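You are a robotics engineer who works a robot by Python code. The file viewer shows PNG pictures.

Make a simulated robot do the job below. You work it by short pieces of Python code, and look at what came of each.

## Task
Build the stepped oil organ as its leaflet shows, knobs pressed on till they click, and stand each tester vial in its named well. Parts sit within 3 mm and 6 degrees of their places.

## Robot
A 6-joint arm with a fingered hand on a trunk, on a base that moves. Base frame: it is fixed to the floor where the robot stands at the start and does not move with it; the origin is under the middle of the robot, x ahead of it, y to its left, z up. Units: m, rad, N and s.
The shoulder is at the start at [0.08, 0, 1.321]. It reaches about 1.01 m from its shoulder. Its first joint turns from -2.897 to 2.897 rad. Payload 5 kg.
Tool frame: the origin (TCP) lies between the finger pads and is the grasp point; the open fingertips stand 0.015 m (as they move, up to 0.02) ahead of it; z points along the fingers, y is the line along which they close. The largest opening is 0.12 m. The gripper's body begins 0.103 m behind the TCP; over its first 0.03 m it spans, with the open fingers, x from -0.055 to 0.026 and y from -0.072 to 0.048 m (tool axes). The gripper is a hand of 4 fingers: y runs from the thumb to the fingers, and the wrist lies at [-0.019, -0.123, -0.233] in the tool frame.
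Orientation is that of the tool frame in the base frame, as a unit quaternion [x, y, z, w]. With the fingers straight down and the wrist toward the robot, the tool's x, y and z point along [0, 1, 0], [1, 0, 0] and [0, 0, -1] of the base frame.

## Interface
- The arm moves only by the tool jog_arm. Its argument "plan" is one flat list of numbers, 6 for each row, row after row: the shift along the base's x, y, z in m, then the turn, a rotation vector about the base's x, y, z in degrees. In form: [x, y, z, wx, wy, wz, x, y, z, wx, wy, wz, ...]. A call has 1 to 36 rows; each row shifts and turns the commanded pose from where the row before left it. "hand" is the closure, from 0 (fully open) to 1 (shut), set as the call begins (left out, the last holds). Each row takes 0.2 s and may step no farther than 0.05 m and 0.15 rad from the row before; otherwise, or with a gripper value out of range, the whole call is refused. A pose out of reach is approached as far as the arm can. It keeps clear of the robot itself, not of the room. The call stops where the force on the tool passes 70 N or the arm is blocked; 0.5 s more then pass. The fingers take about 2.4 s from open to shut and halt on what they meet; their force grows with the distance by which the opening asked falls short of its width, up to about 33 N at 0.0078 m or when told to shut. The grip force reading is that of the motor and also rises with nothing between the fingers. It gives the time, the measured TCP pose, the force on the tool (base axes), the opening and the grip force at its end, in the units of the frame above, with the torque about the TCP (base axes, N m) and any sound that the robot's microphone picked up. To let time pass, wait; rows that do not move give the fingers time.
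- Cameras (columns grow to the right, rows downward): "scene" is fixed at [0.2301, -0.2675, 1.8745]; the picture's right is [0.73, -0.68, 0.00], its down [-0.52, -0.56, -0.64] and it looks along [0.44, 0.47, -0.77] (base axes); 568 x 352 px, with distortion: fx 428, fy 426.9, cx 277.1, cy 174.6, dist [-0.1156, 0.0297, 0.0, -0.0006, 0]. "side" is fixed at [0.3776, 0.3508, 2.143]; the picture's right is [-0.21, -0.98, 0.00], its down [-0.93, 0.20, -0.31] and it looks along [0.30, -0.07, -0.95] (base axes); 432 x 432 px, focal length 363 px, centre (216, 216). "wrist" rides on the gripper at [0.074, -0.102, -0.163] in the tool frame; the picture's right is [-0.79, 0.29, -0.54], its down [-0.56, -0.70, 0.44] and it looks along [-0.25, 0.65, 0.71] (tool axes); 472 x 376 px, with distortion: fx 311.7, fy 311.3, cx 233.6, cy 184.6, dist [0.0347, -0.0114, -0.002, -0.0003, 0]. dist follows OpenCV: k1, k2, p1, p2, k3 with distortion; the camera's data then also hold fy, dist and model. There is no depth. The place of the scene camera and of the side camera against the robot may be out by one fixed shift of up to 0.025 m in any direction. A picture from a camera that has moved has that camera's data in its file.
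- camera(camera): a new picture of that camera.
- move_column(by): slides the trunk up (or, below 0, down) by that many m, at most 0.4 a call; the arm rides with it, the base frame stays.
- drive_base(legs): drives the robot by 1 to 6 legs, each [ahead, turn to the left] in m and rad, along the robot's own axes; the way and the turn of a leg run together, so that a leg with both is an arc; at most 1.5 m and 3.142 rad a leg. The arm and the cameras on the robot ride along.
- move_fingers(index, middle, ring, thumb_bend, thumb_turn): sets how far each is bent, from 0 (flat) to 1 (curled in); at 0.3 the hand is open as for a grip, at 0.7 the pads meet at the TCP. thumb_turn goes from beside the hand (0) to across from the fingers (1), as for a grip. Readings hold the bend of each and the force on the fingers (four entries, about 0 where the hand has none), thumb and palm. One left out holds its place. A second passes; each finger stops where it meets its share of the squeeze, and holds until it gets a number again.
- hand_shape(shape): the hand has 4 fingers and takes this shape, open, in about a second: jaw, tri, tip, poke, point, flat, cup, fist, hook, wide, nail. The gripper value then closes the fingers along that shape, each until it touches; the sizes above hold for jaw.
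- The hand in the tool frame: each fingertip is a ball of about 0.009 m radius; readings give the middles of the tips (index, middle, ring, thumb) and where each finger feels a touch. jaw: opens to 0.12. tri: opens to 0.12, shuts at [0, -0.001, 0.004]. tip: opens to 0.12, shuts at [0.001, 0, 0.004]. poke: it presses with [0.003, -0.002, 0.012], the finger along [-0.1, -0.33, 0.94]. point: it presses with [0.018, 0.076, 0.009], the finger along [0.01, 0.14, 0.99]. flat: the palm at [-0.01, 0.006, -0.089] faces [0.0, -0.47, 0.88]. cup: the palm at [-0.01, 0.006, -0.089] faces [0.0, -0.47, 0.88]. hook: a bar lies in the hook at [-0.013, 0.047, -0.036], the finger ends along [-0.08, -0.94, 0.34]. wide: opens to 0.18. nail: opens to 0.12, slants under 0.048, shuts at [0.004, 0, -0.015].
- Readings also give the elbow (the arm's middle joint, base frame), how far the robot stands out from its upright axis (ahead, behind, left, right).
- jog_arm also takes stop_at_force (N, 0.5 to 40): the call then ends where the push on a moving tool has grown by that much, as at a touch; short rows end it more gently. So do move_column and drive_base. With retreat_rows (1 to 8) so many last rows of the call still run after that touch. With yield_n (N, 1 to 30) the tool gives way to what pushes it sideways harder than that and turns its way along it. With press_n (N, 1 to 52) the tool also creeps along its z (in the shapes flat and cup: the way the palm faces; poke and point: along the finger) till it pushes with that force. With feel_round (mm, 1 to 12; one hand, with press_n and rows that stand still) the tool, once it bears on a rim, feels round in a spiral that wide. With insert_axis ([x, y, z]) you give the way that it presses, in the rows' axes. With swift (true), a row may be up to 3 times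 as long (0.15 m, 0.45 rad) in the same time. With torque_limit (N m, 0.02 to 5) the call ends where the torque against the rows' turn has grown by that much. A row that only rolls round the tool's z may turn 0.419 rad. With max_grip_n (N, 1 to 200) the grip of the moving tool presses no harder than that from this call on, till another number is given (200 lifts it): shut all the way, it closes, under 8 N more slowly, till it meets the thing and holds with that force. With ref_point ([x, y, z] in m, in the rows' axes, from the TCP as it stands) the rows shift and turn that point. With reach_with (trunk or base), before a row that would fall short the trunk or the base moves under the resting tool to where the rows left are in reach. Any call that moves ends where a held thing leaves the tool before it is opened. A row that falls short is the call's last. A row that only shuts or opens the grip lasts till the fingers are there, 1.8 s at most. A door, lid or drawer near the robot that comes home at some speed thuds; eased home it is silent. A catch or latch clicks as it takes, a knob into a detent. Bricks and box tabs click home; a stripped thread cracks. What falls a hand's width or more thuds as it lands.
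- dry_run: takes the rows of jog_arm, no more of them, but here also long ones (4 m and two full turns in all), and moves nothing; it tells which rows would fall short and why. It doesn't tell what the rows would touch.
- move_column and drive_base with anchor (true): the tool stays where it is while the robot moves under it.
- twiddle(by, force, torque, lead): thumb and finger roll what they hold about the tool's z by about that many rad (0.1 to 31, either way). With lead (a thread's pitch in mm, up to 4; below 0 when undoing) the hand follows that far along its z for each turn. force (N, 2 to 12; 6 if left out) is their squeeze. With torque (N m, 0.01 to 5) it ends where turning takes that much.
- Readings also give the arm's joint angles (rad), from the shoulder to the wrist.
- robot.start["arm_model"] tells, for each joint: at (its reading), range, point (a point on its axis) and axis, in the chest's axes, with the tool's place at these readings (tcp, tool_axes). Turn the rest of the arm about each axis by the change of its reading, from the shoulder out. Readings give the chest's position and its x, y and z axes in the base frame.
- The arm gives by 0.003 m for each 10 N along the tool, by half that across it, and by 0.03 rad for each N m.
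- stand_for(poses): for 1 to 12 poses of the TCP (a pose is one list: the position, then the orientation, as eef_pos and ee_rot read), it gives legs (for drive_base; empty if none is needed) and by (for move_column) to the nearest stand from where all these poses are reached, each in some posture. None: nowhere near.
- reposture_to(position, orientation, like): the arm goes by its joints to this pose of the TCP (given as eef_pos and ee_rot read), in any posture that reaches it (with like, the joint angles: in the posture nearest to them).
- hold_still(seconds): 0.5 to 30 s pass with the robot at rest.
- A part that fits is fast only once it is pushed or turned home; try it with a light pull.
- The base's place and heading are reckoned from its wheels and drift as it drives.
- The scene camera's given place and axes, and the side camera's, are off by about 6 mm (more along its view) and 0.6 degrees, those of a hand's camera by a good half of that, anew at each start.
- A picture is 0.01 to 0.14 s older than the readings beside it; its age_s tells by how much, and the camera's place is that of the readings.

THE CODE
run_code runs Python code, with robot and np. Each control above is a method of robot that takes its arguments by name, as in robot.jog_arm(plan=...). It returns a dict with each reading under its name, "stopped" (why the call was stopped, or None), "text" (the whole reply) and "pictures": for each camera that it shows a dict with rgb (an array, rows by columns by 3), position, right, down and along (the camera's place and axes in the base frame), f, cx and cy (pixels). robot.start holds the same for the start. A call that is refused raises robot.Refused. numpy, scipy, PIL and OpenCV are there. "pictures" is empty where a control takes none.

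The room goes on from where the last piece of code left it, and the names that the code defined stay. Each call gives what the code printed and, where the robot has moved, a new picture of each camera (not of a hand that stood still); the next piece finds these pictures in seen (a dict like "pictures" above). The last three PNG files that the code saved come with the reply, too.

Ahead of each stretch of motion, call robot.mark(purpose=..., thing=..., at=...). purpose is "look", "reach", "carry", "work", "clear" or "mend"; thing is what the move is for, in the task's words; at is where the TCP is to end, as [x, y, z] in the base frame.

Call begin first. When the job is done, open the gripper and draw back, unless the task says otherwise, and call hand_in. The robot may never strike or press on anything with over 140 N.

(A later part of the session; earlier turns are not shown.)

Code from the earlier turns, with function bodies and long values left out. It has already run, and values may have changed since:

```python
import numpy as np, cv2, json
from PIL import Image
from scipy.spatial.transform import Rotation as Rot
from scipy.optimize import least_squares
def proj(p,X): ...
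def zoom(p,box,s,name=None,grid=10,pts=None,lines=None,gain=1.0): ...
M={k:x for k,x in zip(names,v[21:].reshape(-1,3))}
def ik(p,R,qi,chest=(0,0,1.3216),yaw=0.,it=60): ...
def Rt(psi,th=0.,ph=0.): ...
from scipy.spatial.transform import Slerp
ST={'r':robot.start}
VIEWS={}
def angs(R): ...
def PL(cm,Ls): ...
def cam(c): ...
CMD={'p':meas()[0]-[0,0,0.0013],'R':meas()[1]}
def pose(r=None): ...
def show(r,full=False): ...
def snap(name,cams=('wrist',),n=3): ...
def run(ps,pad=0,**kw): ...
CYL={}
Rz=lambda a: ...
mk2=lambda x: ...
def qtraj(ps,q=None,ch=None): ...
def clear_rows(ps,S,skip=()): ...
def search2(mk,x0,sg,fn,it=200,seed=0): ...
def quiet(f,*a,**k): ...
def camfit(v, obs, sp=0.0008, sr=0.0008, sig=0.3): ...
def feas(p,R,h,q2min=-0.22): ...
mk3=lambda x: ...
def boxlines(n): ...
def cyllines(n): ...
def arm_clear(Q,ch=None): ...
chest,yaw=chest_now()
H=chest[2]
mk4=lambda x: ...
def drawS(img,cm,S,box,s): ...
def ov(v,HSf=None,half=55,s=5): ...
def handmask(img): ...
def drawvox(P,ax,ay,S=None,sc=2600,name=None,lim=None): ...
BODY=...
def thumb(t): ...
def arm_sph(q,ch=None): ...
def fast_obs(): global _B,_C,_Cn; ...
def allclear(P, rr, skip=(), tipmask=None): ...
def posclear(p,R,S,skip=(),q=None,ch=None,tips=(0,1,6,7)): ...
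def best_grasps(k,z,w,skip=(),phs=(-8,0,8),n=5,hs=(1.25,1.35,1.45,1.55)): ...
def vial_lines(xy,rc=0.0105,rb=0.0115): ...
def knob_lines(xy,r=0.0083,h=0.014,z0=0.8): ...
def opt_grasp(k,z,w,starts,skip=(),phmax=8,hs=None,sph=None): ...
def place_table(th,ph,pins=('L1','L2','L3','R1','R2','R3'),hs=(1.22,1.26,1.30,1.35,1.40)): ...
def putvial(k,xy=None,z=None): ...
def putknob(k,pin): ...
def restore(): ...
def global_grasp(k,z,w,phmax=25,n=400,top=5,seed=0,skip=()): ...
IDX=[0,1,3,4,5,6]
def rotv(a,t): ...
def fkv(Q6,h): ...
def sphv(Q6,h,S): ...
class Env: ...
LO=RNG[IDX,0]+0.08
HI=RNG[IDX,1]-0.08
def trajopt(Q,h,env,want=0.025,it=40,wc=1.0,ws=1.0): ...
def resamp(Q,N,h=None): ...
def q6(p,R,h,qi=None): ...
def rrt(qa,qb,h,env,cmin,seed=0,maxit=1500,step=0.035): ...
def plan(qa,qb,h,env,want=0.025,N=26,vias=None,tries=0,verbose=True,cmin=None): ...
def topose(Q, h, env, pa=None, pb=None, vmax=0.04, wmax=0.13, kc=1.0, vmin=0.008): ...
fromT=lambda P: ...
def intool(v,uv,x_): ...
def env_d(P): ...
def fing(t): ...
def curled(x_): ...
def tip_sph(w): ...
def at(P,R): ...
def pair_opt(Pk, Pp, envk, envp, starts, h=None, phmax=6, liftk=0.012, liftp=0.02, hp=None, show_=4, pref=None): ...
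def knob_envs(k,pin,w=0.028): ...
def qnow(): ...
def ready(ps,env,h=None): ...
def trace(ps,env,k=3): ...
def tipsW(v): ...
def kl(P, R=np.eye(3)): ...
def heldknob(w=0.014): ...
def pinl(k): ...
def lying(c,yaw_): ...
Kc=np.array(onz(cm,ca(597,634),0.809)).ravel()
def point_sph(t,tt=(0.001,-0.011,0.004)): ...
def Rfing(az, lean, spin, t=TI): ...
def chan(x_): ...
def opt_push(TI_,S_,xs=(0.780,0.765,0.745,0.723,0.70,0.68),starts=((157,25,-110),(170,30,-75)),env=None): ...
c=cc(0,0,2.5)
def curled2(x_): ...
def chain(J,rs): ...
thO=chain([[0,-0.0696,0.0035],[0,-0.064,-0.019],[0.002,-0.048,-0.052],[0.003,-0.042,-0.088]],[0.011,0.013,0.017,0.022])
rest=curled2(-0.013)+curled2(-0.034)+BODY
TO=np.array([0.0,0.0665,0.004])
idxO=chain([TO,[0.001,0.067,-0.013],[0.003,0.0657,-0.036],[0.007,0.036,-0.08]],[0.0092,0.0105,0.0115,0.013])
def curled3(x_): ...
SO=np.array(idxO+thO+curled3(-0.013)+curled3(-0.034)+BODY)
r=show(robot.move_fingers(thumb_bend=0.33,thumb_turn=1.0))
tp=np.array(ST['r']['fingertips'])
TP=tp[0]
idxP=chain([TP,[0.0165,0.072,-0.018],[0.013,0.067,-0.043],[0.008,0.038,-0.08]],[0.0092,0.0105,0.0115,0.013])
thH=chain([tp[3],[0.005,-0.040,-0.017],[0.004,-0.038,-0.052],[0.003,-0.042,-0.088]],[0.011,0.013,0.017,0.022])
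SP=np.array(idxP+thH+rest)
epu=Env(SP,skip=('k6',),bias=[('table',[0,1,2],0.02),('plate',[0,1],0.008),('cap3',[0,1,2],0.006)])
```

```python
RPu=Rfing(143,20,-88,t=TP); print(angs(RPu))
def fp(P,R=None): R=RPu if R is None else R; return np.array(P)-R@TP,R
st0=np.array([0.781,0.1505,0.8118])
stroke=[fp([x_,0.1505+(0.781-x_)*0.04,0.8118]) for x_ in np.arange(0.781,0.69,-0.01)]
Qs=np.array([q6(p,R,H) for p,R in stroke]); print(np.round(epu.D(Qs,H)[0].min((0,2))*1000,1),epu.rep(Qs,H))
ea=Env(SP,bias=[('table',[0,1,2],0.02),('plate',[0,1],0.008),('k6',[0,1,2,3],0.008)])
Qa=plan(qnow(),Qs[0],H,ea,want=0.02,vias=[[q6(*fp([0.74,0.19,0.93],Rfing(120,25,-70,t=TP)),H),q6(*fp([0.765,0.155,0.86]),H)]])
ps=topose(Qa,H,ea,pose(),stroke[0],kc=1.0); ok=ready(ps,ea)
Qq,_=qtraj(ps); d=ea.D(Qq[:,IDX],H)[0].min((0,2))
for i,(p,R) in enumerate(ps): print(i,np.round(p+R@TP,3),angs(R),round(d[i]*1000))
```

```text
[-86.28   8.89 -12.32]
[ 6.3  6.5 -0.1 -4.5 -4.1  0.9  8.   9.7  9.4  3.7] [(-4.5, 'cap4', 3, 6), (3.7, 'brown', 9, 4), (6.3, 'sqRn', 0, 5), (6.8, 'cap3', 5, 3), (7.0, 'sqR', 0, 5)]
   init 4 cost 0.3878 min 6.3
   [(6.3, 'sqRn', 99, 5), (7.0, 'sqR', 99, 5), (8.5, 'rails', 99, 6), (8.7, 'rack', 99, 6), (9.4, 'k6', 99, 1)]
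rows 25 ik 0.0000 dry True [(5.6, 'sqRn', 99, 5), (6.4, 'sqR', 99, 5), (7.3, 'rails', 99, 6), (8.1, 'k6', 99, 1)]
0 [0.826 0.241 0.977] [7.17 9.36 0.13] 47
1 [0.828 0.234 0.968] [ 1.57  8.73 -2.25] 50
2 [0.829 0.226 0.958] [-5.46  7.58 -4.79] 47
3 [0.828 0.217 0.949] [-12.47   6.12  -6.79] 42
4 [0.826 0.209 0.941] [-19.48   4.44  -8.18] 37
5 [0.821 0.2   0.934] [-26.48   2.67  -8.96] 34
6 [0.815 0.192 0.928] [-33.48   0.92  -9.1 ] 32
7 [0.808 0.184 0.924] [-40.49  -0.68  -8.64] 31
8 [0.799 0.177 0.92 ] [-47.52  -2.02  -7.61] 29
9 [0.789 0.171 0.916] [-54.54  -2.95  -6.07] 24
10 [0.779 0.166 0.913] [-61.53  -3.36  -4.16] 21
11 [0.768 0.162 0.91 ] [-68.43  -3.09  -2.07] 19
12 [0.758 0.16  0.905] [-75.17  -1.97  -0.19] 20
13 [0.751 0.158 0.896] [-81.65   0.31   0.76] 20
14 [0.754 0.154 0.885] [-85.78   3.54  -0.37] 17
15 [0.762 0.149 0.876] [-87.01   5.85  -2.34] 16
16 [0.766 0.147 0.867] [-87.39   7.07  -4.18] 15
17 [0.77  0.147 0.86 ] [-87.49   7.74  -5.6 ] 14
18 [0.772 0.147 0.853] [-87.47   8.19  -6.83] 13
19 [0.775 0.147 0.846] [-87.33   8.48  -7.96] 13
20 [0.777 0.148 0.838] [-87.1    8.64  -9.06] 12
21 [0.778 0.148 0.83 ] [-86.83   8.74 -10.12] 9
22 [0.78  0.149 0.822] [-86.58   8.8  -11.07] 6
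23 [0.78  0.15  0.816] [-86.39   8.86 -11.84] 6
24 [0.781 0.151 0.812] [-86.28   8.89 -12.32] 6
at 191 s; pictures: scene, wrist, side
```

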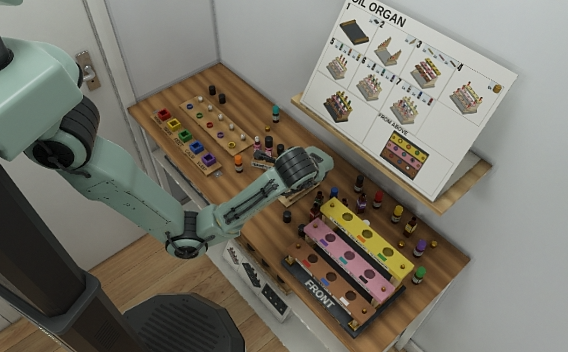

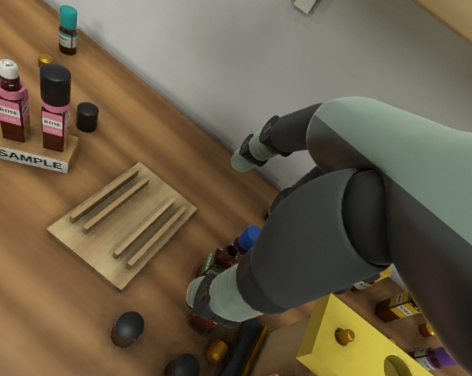

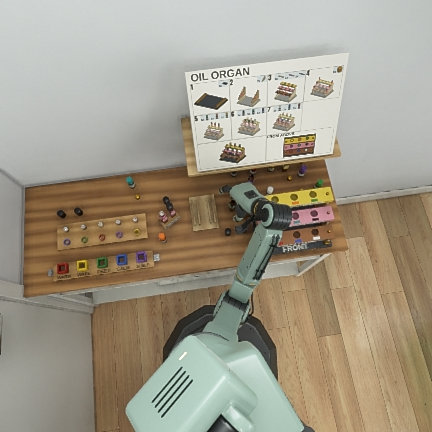

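```python
xs=np.arange(0.780,0.685,-0.01); FT=np.array([[x_,0.1505+(0.781-x_)*0.04,0.8118] for x_ in xs])
st={}
def strokeQ(A):
    o=[]
    for i,(P,a) in enumerate(zip(FT,A)):
        R=Rt(*a); q,e=ik(P-R@TP,R,np.insert(st.get(i,Qs[0]),2,0),chest,yaw,it=10); st[i]=q[IDX]; o.append(q[IDX])
    return np.array(o)
def res_(x):
    A=x.reshape(-1,3); Q=strokeQ(A); d=epu.D(Q,H)[0].min(0)
    return np.r_[(np.maximum(0.013-d,0)**2/0.005*1000).ravel(),0.35*np.diff(A,axis=0).ravel(),0.5*np.diff(A,2,axis=0).ravel(),(100*(np.maximum(LO-Q,0)+np.maximum(Q-HI,0))).ravel()]
sol=least_squares(res_,np.tile([-86.,9,-16],len(FT)),diff_step=1e-2,max_nfev=25); A=sol.x.reshape(-1,3); Qs=strokeQ(A)
print(np.round(A,1).tolist()); print(np.round(epu.D(Qs,H)[0].min((0,2))*1000,1),epu.rep(Qs,H))
stroke=[fp(P,Rt(*a)) for P,a in zip(FT,A)]
Qa=plan(qnow(),Qs[0],H,ea,want=0.02,vias=[list(Qa[1:-1:4])])
ps=topose(Qa,H,ea,pose(),stroke[0],kc=1.0); ok=ready(ps,ea)
print([np.round(p+R@TP,3).tolist() for p,R in ps[-7:]])
```

```text
[[-98.7, 10.5, -19.6], [-102.0, 6.8, -18.4], [-102.4, 5.0, -17.1], [-96.5, 4.0, -12.9], [-73.6, 7.8, -8.3], [-73.0, 8.1, -9.5], [-72.7, 8.0, -10.3], [-71.9, 5.5, -10.1], [-71.2, 1.8, -9.7], [-70.9, -4.9, -9.0]]
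[ 9.2  9.7  9.8  8.1  7.3  7.   8.1  9.9 10.2 10.5] [(7.0, 'cap3', 5, 3), (7.3, 'table', 4, 6), (7.3, 'cap4', 4, 6), (8.3, 'pink', 5, 26), (9.2, 'sqR', 0, 12)]
   init 11 cost 0.3166 min 7.9
   [(7.9, 'k6', 99, 1), (9.2, 'sqR', 99, 12), (9.2, 'plate', 99, 2), (9.6, 'slotL', 99, 3), (10.9, 'sqRn', 99, 5)]
rows 24 ik 0.0000 dry True [(6.7, 'k6', 95, 1), (9.2, 'sqR', 95, 0), (10.2, 'sqRn', 95, 5), (10.7, 'plate', 95, 2)]
[[0.77, 0.147, 0.855], [0.771, 0.148, 0.846], [0.772, 0.149, 0.838], [0.774, 0.149, 0.83], [0.777, 0.15, 0.822], [0.779, 0.15, 0.816], [0.78, 0.151, 0.812]]
at 191 s; pictures: scene, wrist, side
```

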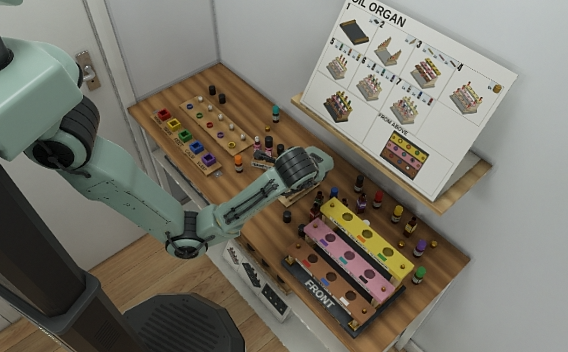

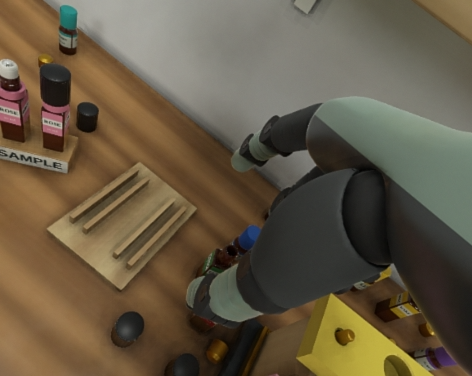

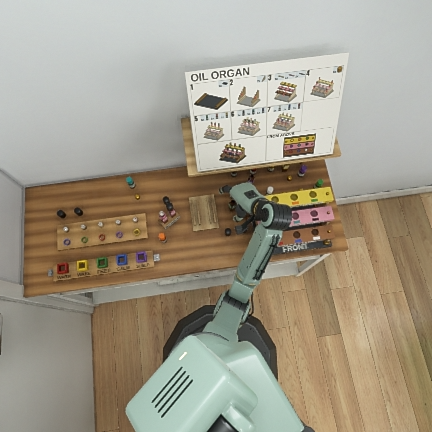

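```python
r=show(robot.move_fingers(thumb_bend=0.15)); print(r['bend'],r['fingertips'])
snap('v55',('wrist',))
zoom(VIEWS['v55']['wrist'],(0,0,472,376),2.5,'c.png',grid=0,pts=proj(cam('v55'),tipsW('v55')))
```

```text
t 191.7 stop: None p [0.7546 0.2152 0.9758] ang [10.83  9.76  1.71] F [0.0, -0.5, -0.3] T [0.01, 0.01, -0.03] w 0.1439 gf 0.0
    mean force : [-0.08, 0.04, 0.3]
[0.28, 1.0, 1.0, 0.27, 0.96] [[0.0181, 0.0747, -0.0001], [-0.0129, -0.0087, -0.068], [-0.0327, -0.0121, -0.0741], [0.0008, -0.0823, -0.0031]]
at 192 s; pictures: scene, wrist, side, c.png
```

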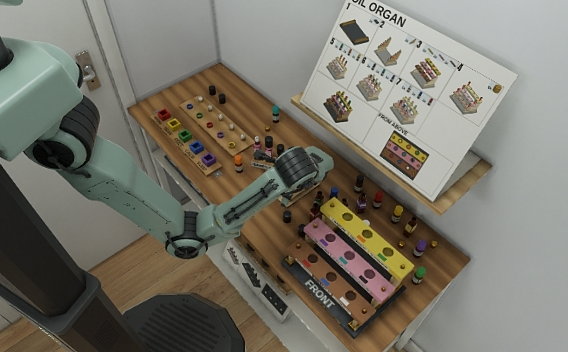

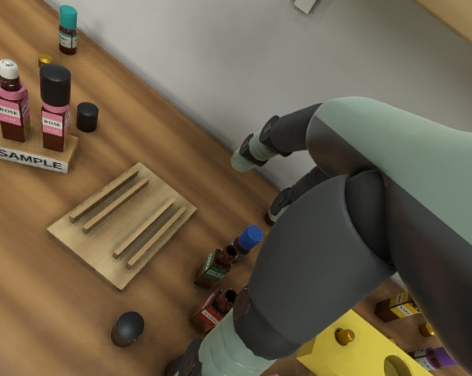

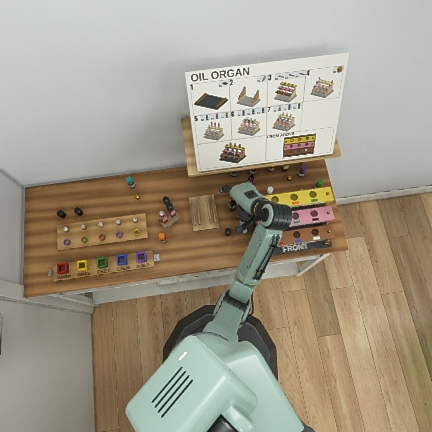

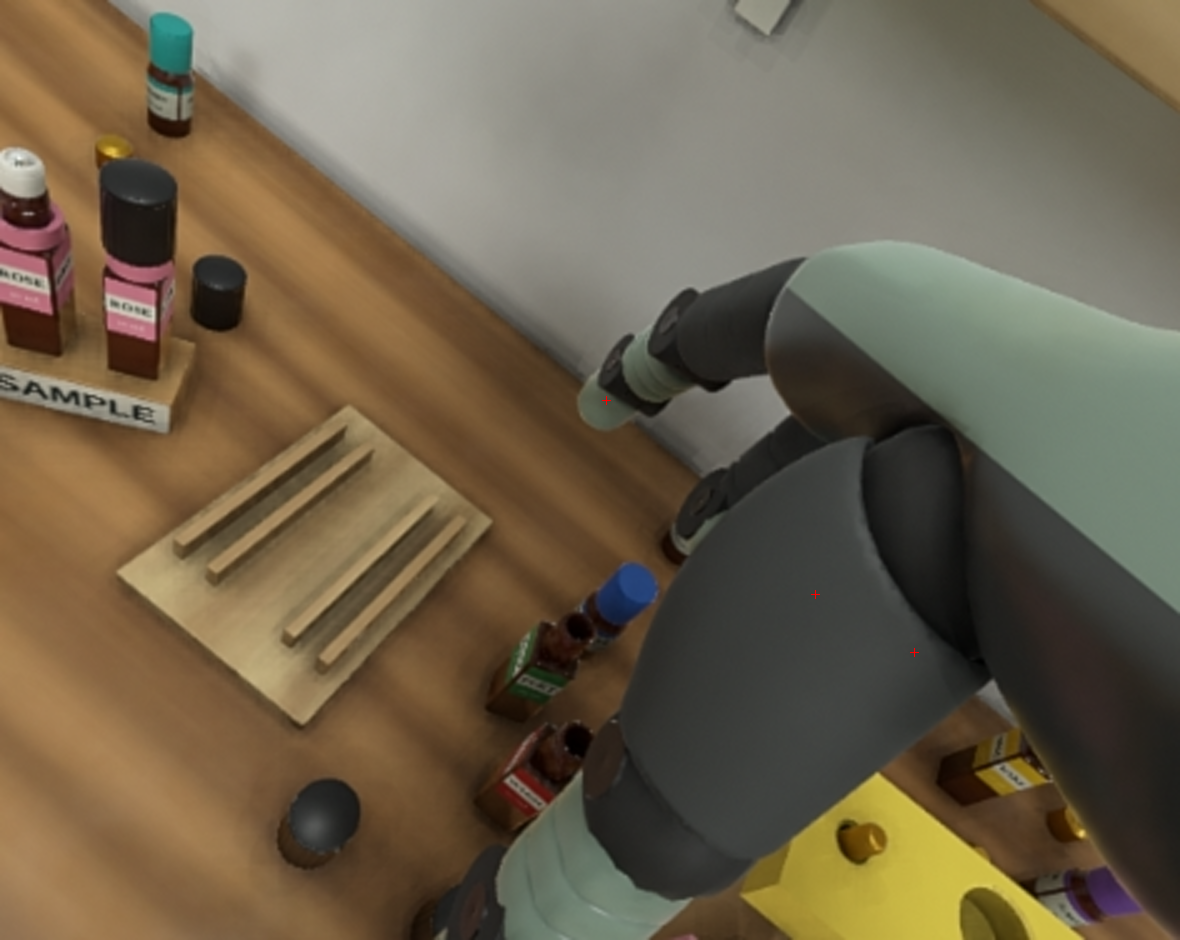

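```python
print('midPIP',intool('v55',c(705,497),-0.003))
tp=np.array(ST['r']['fingertips'])
thH=chain([tp[3],[0.001,-0.073,-0.024],[0.002,-0.052,-0.053],[0.003,-0.042,-0.088]],[0.011,0.013,0.017,0.022])
SP=np.array(idxP+thH+rest)
epu=Env(SP,skip=('k6',),bias=[('table',[0,1,2],0.02),('plate',[0,1],0.008),('cap3',[0,1,2],0.006)])
ea=Env(SP,bias=[('table',[0,1,2],0.02),('plate',[0,1],0.008),('k6',[0,1,2,3],0.008)])
st={}; Qs=np.array([q6(*fp(FT[0]),H)])
def res_(x):
    A=x.reshape(-1,3); Q=strokeQ(A); d=epu.D(Q,H)[0].min(0)
    return np.r_[(np.maximum(0.013-d,0)**2/0.005*1000).ravel(),1.2*np.diff(A,axis=0).ravel(),1.0*np.diff(A,2,axis=0).ravel(),(100*(np.maximum(LO-Q,0)+np.maximum(Q-HI,0))).ravel()]
sol=least_squares(res_,np.tile([-86.,9,-12],len(FT)),diff_step=1e-2,max_nfev=25); A=sol.x.reshape(-1,3); Qs=strokeQ(A)
print(np.round(A,1).tolist()); print(np.round(epu.D(Qs,H)[0].min((0,2))*1000,1),epu.rep(resamp(Qs,60),H))
stroke=[fp(P,Rt(*a)) for P,a in zip(FT,A)]
Qa=plan(qnow(),Qs[0],H,ea,want=0.02,vias=[list(Qa[1:-1:4])])
ps=topose(Qa,H,ea,pose(),stroke[0],kc=1.0); ok=ready(ps,ea)
print([np.round(p+R@TP,3).tolist() for p,R in ps[-8:]])
```

```text
midPIP [-0.003   0.0273 -0.0369]
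[[-88.7, 9.5, -15.3], [-88.7, 8.3, -14.6], [-88.5, 7.4, -14.3], [-88.2, 7.0, -14.4], [-87.7, 6.9, -14.9], [-87.4, 7.2, -15.2], [-87.6, 7.6, -14.2], [-88.1, 7.7, -11.8], [-88.8, 7.5, -9.0], [-89.5, 7.2, -6.1]]
[ 9.2  9.9  9.9  9.8  9.5  7.9  8.1  9.9 10.4  8.5] [(7.8, 'cap3', 26, 3), (8.5, 'brown', 59, 4), (9.2, 'sqRn', 0, 5), (9.3, 'sqR', 0, 5), (9.4, 'plate', 27, 2)]
   init 11 cost 0.3013 min 7.3
   [(7.3, 'k6', 96, 0), (9.2, 'sqRn', 99, 5), (9.3, 'sqR', 99, 5), (9.8, 'plate', 99, 2), (10.5, 'pink', 99, 22)]
rows 24 ik 0.0000 dry True [(6.4, 'k6', 93, 0), (8.4, 'sqRn', 95, 5), (8.6, 'sqR', 95, 5), (11.3, 'plate', 95, 2)]
[[0.759, 0.148, 0.862], [0.762, 0.148, 0.853], [0.765, 0.149, 0.845], [0.769, 0.15, 0.837], [0.772, 0.151, 0.828], [0.776, 0.151, 0.821], [0.778, 0.151, 0.815], [0.78, 0.151, 0.812]]
at 192 s; pictures: scene, wrist, side
```

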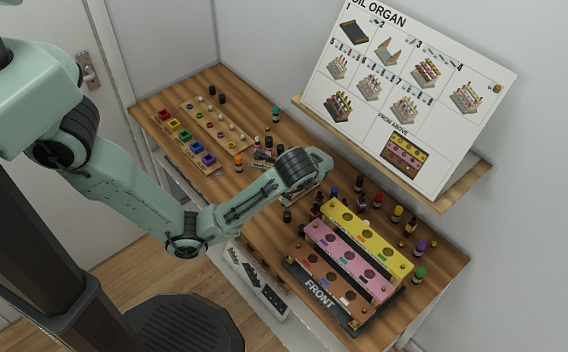

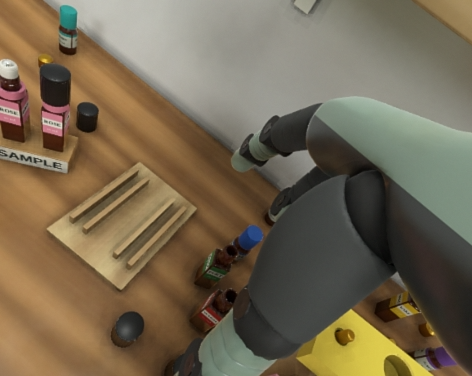

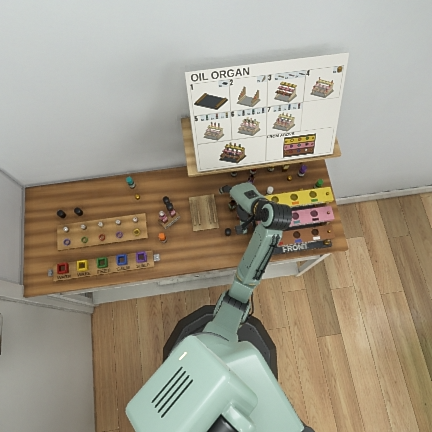

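```python
robot.mark(purpose='mend',thing='brass knob',at=[float(v) for v in stroke[-1][0]])
psA=ps
r=run(psA[:-5],pad=1); print(r['finger forces'],r['fingertips'])
snap('v56',('wrist','scene','side'))
cm=cam('v56'); t=tipsW('v56'); print(t[0],psA[-6][0]+psA[-6][1]@TP)
Ls=kl(*lying(Kc,177))+cyllines('cap3')+boxlines('plate')+boxlines('sqR')
zoom(VIEWS['v56']['wrist'],(0,0,472,376),2.5,'c.png',grid=0,pts=proj(cm,[M[k] for k in ('sqR','L1','L2','L3','sqB','sqG')]))
zoom(VIEWS['v56']['wrist'],(150,80,330,260),6.5,'a.png',gain=1.4,lines=PL(cm,Ls),pts=proj(cm,[t[0]]))
```

```text
t 196.1 stop: None p [0.7429 0.2253 0.8529] ang [-86.66   6.01  -8.54] F [0.5, 1.0, -0.1] T [-0.02, 0.04, 0.0] w 0.1444 gf 0.0
    meas-cmd [ 0.7  3.  -0.8] [ 0.2  -0.28  0.33]
[0.1, 0.0, 0.1, 0.0, 0.1, 0.1] [[0.0181, 0.0747, -0.0001], [-0.0129, -0.0087, -0.068], [-0.0327, -0.0121, -0.0741], [0.0009, -0.0837, -0.0027]]
[0.7663 0.1526 0.8439] [0.7652 0.1494 0.8448]
at 196 s; pictures: scene, wrist, side, c.png, a.png
```

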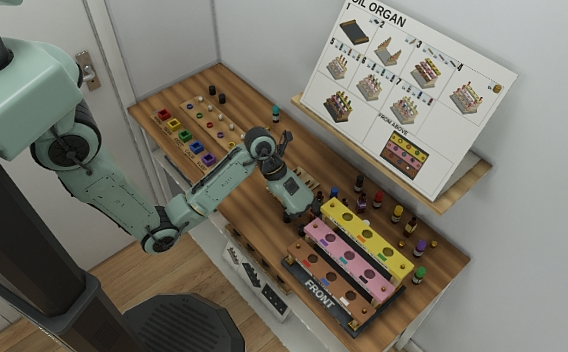

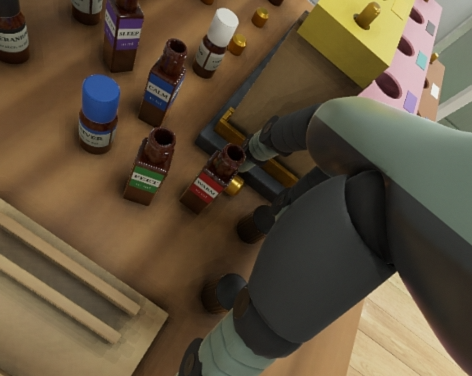

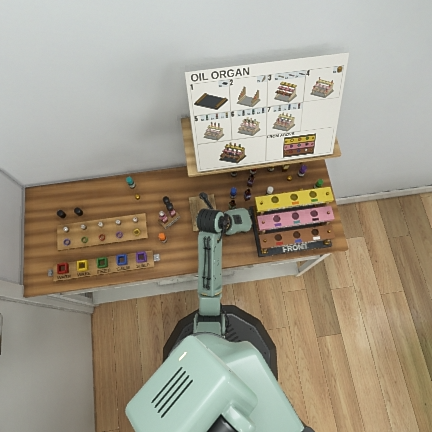

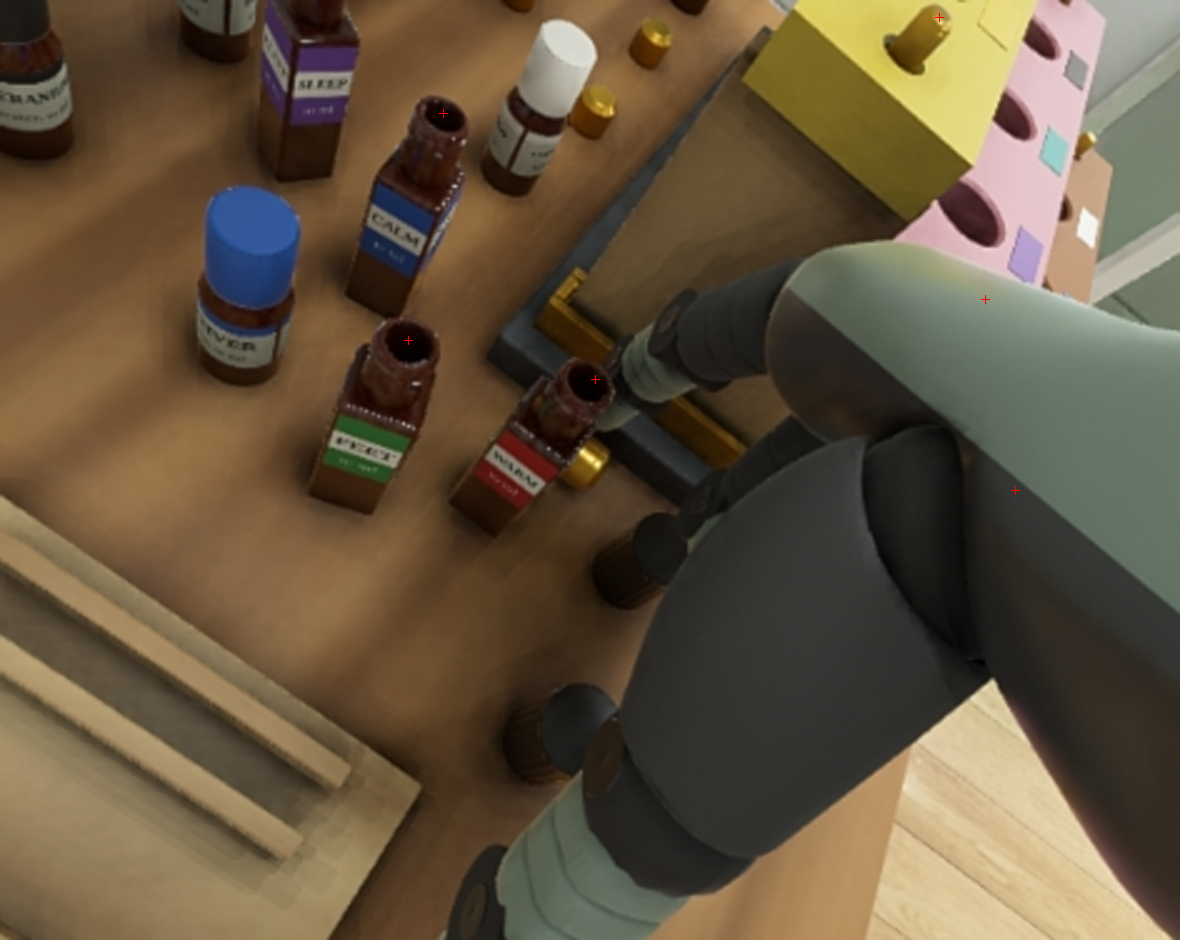

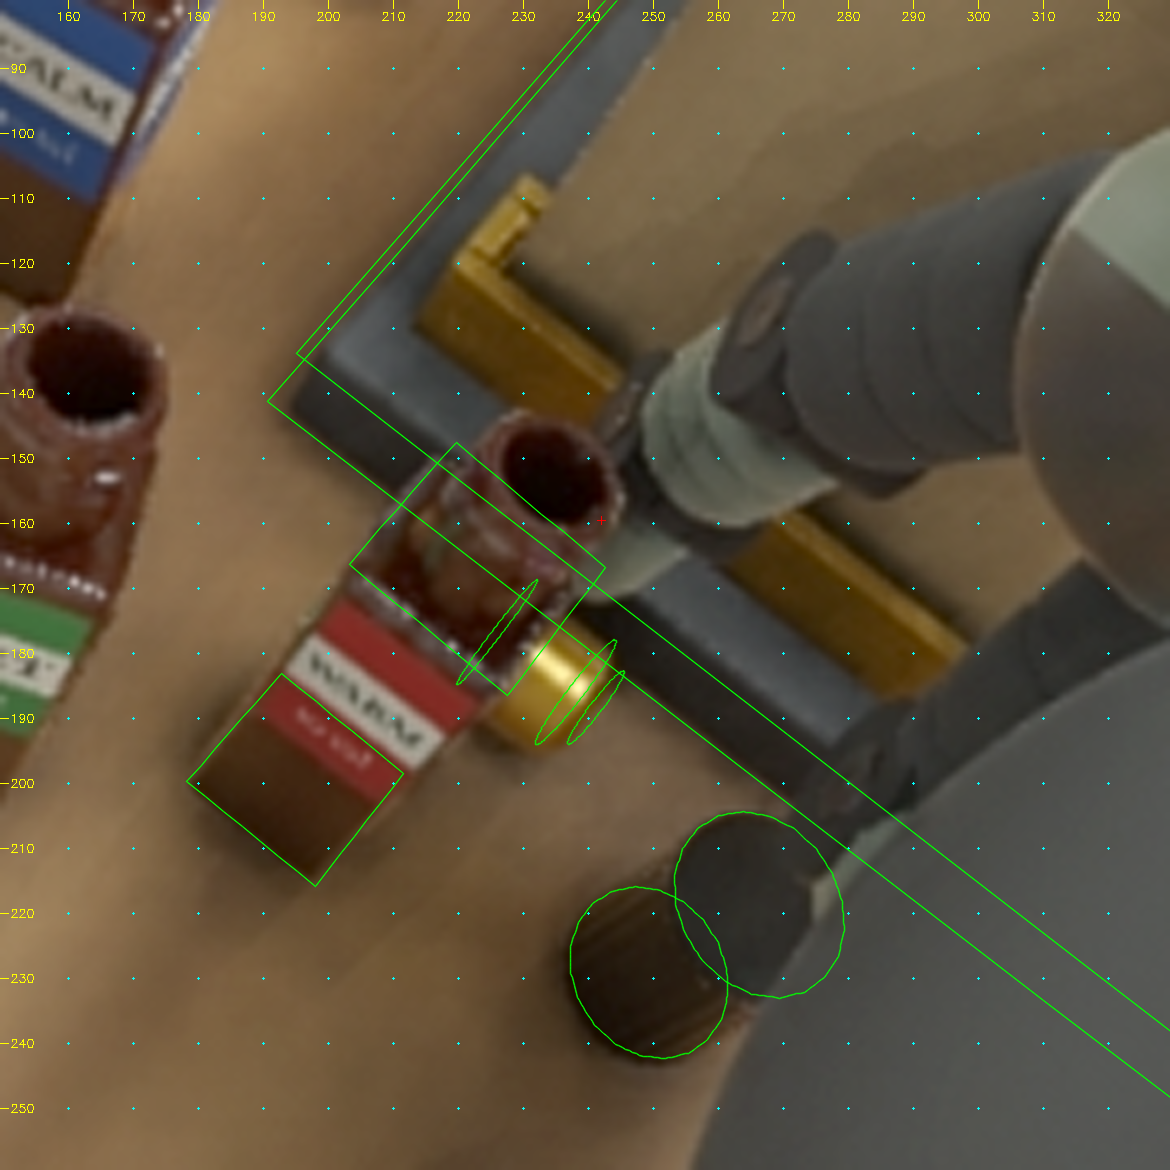

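```python
CMD['p']=CMD['p']+np.array([0.0008,0.0028,-0.0008])
def sh(pr,d): return pr[0]+np.array(d),pr[1]
dn=[sh(psA[-5],[0.001,0,0]),sh(psA[-4],[0.003,0,0]),sh(psA[-3],[0.0035,0,0]),sh(psA[-2],[0.0025,0,0]),sh(psA[-1],[0.001,0,0])]
def dens_(ps,k=2):
    o=[ps[0]]
    for (a,Ra),(b,Rb) in zip(ps[:-1],ps[1:]):
        sl=Slerp([0,1],Rot.from_matrix([Ra,Rb]))
        for t in np.arange(1,k+1)/k: o.append((a*(1-t)+b*t,sl(t).as_matrix()))
    return o
stk=dens_(stroke)
ps=dn+stk[1:8]; print([np.round(p+R@TP,4).tolist() for p,R in ps]); ready(ps,epu)
r=run(ps,pad=1,stop_at_force=4); print(r['finger forces'],r['fingertips'])
snap('v57',('wrist','scene','side'))
cm=cam('v57'); t=tipsW('v57'); print(t[0])
Ls=cyllines('cap3')+boxlines('plate')+boxlines('sqR')
zoom(VIEWS['v57']['wrist'],(150,80,330,260),6.5,'a.png',gain=1.4,lines=PL(cm,Ls),pts=proj(cm,[t[0]]))
```

```text
[[0.7698, 0.1503, 0.8365], [0.7754, 0.1506, 0.8284], [0.7792, 0.1507, 0.8212], [0.7808, 0.1506, 0.8155], [0.781, 0.1505, 0.8118], [0.775, 0.1507, 0.8118], [0.77, 0.1509, 0.8118], [0.765, 0.1511, 0.8118], [0.76, 0.1513, 0.8118], [0.755, 0.1515, 0.8118], [0.75, 0.1517, 0.8118], [0.745, 0.1519, 0.8118]]
rows 12 ik 0.0000 dry True [(6.6, 'sqRn', 19, 5), (8.5, 'sqR', 26, 5), (9.8, 'cap3', 47, 3), (11.2, 'plate', 47, 2)]
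t 199.3 stop: None p [0.722  0.2215 0.8285] ang [-87.84   7.29 -14.41] F [-0.2, -0.1, 0.5] T [-0.02, 0.01, 0.01] w 0.1444 gf 0.4
    meas-cmd [-0.2 -2.   0.2] [-0.21 -0.34  0.09]
[0.1, 0.1, 0.0, 0.1, 0.1, 0.1] [[0.0181, 0.0747, -0.0001], [-0.0129, -0.0087, -0.068], [-0.0327, -0.0121, -0.0741], [0.0009, -0.0837, -0.0027]]
[0.7451 0.15   0.8124]
at 199 s; pictures: scene, wrist, side, a.png
```

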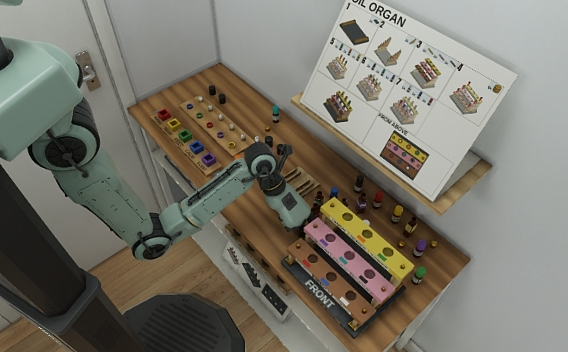

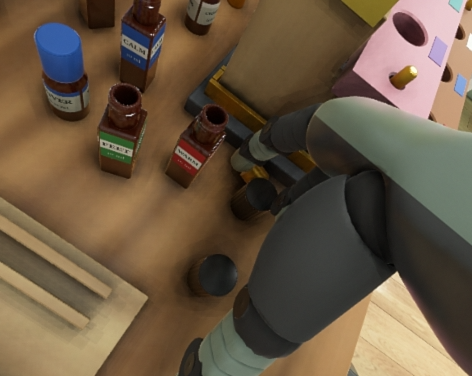

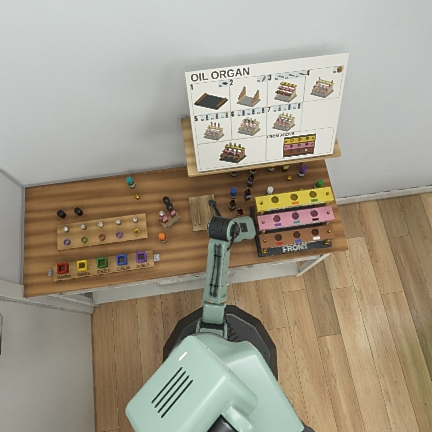

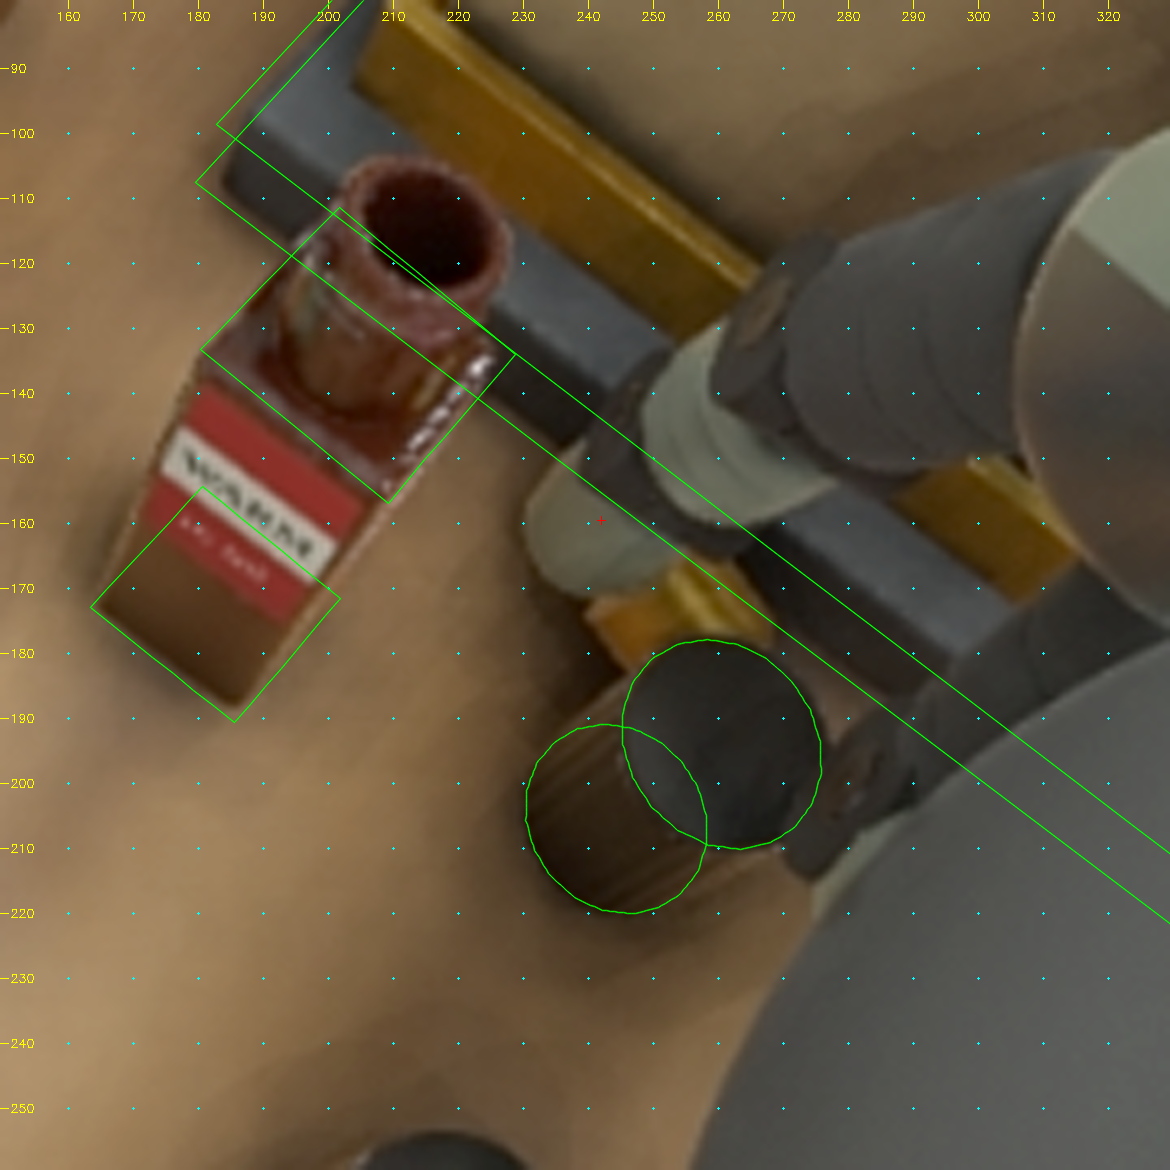

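```python
ims=[]
for yw,c0 in ((177,(0.7275,0.1515)),(160,(0.7285,0.154)),(150,(0.729,0.1555))):
    ims.append(zoom(VIEWS['v57']['wrist'],(225,150,285,205),10,None,gain=1.7,grid=0,lines=PL(cm,kl(*lying(np.r_[c0,0.809],yw)))))
ims.append(zoom(VIEWS['v57']['wrist'],(225,150,285,205),10,None,gain=1.7,grid=0))
Image.fromarray(np.vstack([np.hstack(ims[:2]),np.hstack(ims[2:])])).save('a.png')
```

```text
at 199 s; pictures: a.png
```

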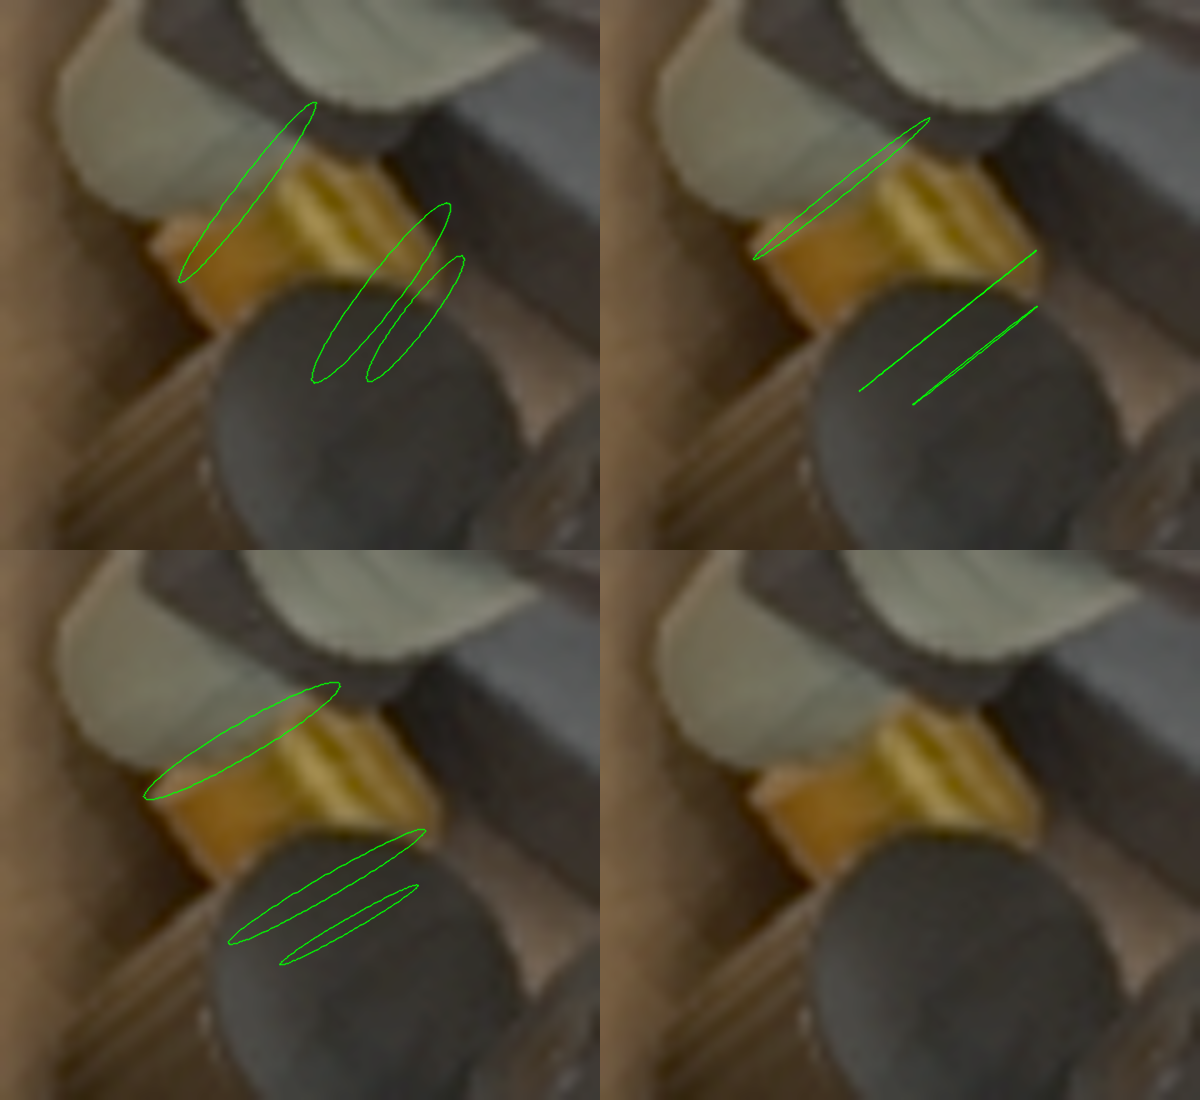

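```python
ps=[sh(s_,[0,0.001,0]) for s_ in stk[8:14]]; print([np.round(p+R@TP,4).tolist() for p,R in ps]); ready(ps,epu)
r=run(ps,pad=1,stop_at_force=4); print(r['finger forces'])
snap('v58',('wrist','scene','side'))
cm=cam('v58'); t=tipsW('v58'); print(t[0])
Ls=cyllines('cap3')+boxlines('plate')+boxlines('sqR')
zoom(VIEWS['v58']['wrist'],(170,100,310,240),8,'a.png',gain=1.5,lines=PL(cm,Ls),pts=proj(cm,[t[0]]))
```

```text
[[0.74, 0.1531, 0.8118], [0.735, 0.1533, 0.8118], [0.73, 0.1535, 0.8118], [0.725, 0.1537, 0.8118], [0.72, 0.1539, 0.8118], [0.715, 0.1541, 0.8118]]
rows 6 ik 0.0000 dry True [(5.3, 'cap3', 16, 0), (9.7, 'plate', 0, 2), (10.4, 'slotL', 0, 3), (11.1, 'pink', 0, 22)]
t 200.9 stop: None p [0.6923 0.2249 0.8256] ang [-87.5    7.95 -13.08] F [0.1, 0.5, 0.3] T [-0.03, -0.02, -0.01] w 0.1444 gf 0.6
    meas-cmd [ 0.2 -1.3 -0.3] [ 0.11 -0.27  0.35]
[0.1, 0.0, 0.1, 0.0, 0.1, 0.0]
[0.7157 0.153  0.8114]
at 201 s; pictures: scene, wrist, side, a.png
```

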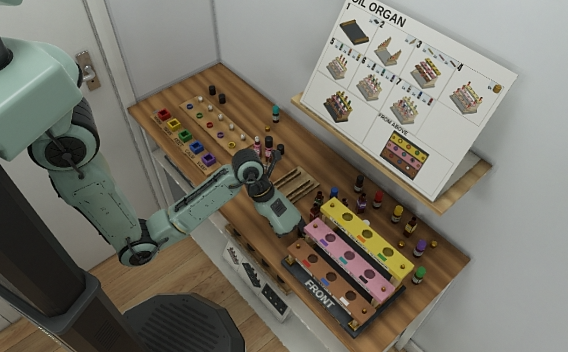

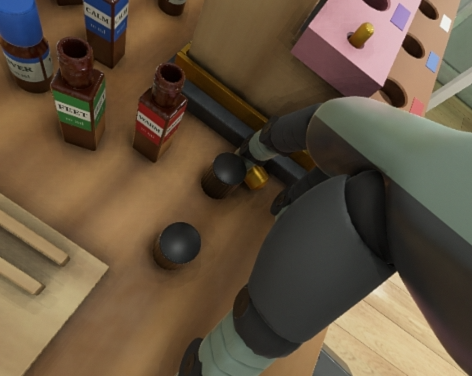

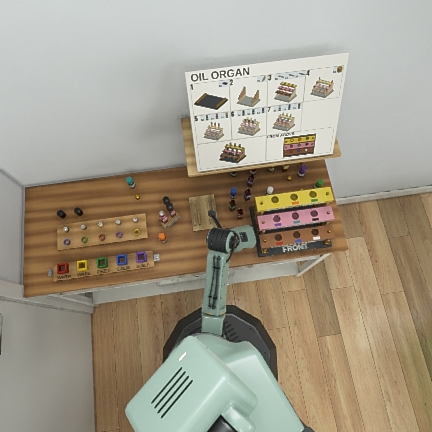

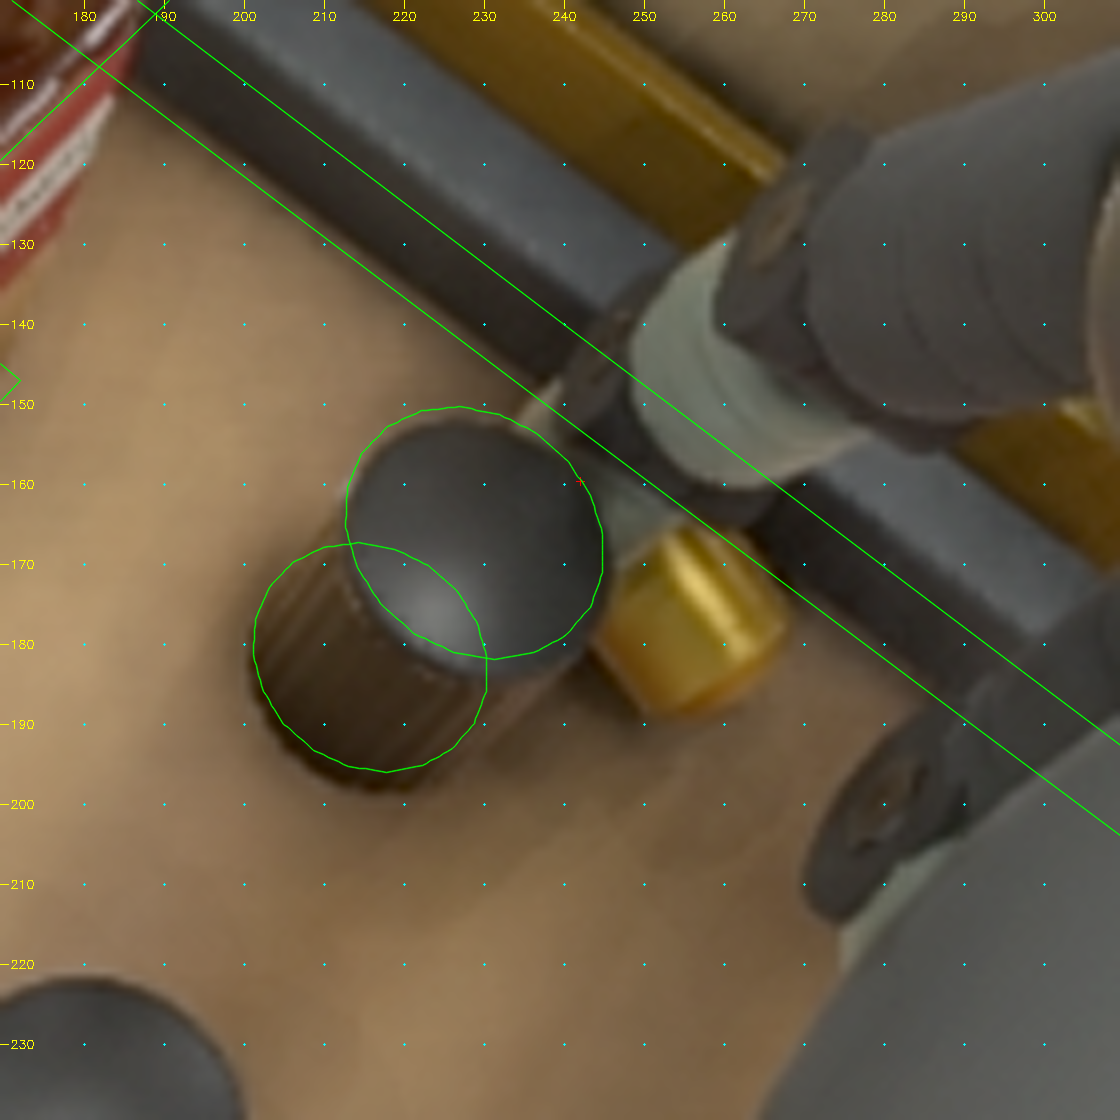

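```python
CYL['cap3'][:2]=[0.7225,0.1772]; fast_obs()
epu=Env(SP,skip=('k6',),bias=[('table',[0,1,2],0.02),('plate',[0,1],0.008),('cap3',[0,1,2],0.006)])
p,R=pose(); F0=p+R@TP; P=F0.copy(); ps=[]
for i,hd in enumerate((178,172,162,152,145,140)):
    P=P+0.005*np.array([np.cos(np.radians(hd)),np.sin(np.radians(hd)),0]); ps.append(fp(P,R))
print([np.round(p+R@TP,4).tolist() for p,R in ps]); ok=ready(ps,epu)
assert ok
r=run(ps,pad=1,stop_at_force=4); print(r['finger forces'])
snap('v59',('wrist','scene','side'))
cm=cam('v59'); t=tipsW('v59'); print(t[0])
Ls=cyllines('cap3')+boxlines('plate')+boxlines('sqR')
zoom(VIEWS['v59']['wrist'],(170,100,310,240),8,'a.png',gain=1.5,lines=PL(cm,Ls),pts=proj(cm,[t[0]]))
```

```text
[[0.71, 0.1543, 0.8118], [0.7051, 0.155, 0.8118], [0.7003, 0.1565, 0.8118], [0.6959, 0.1589, 0.8118], [0.6918, 0.1618, 0.8118], [0.688, 0.165, 0.8118]]
rows 6 ik 0.0000 dry True [(9.1, 'cap3', 0, 0), (10.3, 'plate', 0, 2), (10.9, 'brown', 15, 4), (11.6, 'slotL', 0, 2)]
t 202.6 stop: None p [0.6642 0.236  0.8257] ang [-87.48   8.03 -13.05] F [-0.2, 0.0, -0.1] T [0.0, 0.0, 0.0] w 0.1444 gf 0.2
    meas-cmd [-0.9 -1.  -0.3] [ 0.09 -0.36  0.36]
[0.1, 0.1, 0.1, 0.0, 0.1, 0.1]
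[0.6876 0.1641 0.8116]
at 203 s; pictures: scene, wrist, side, a.png
```

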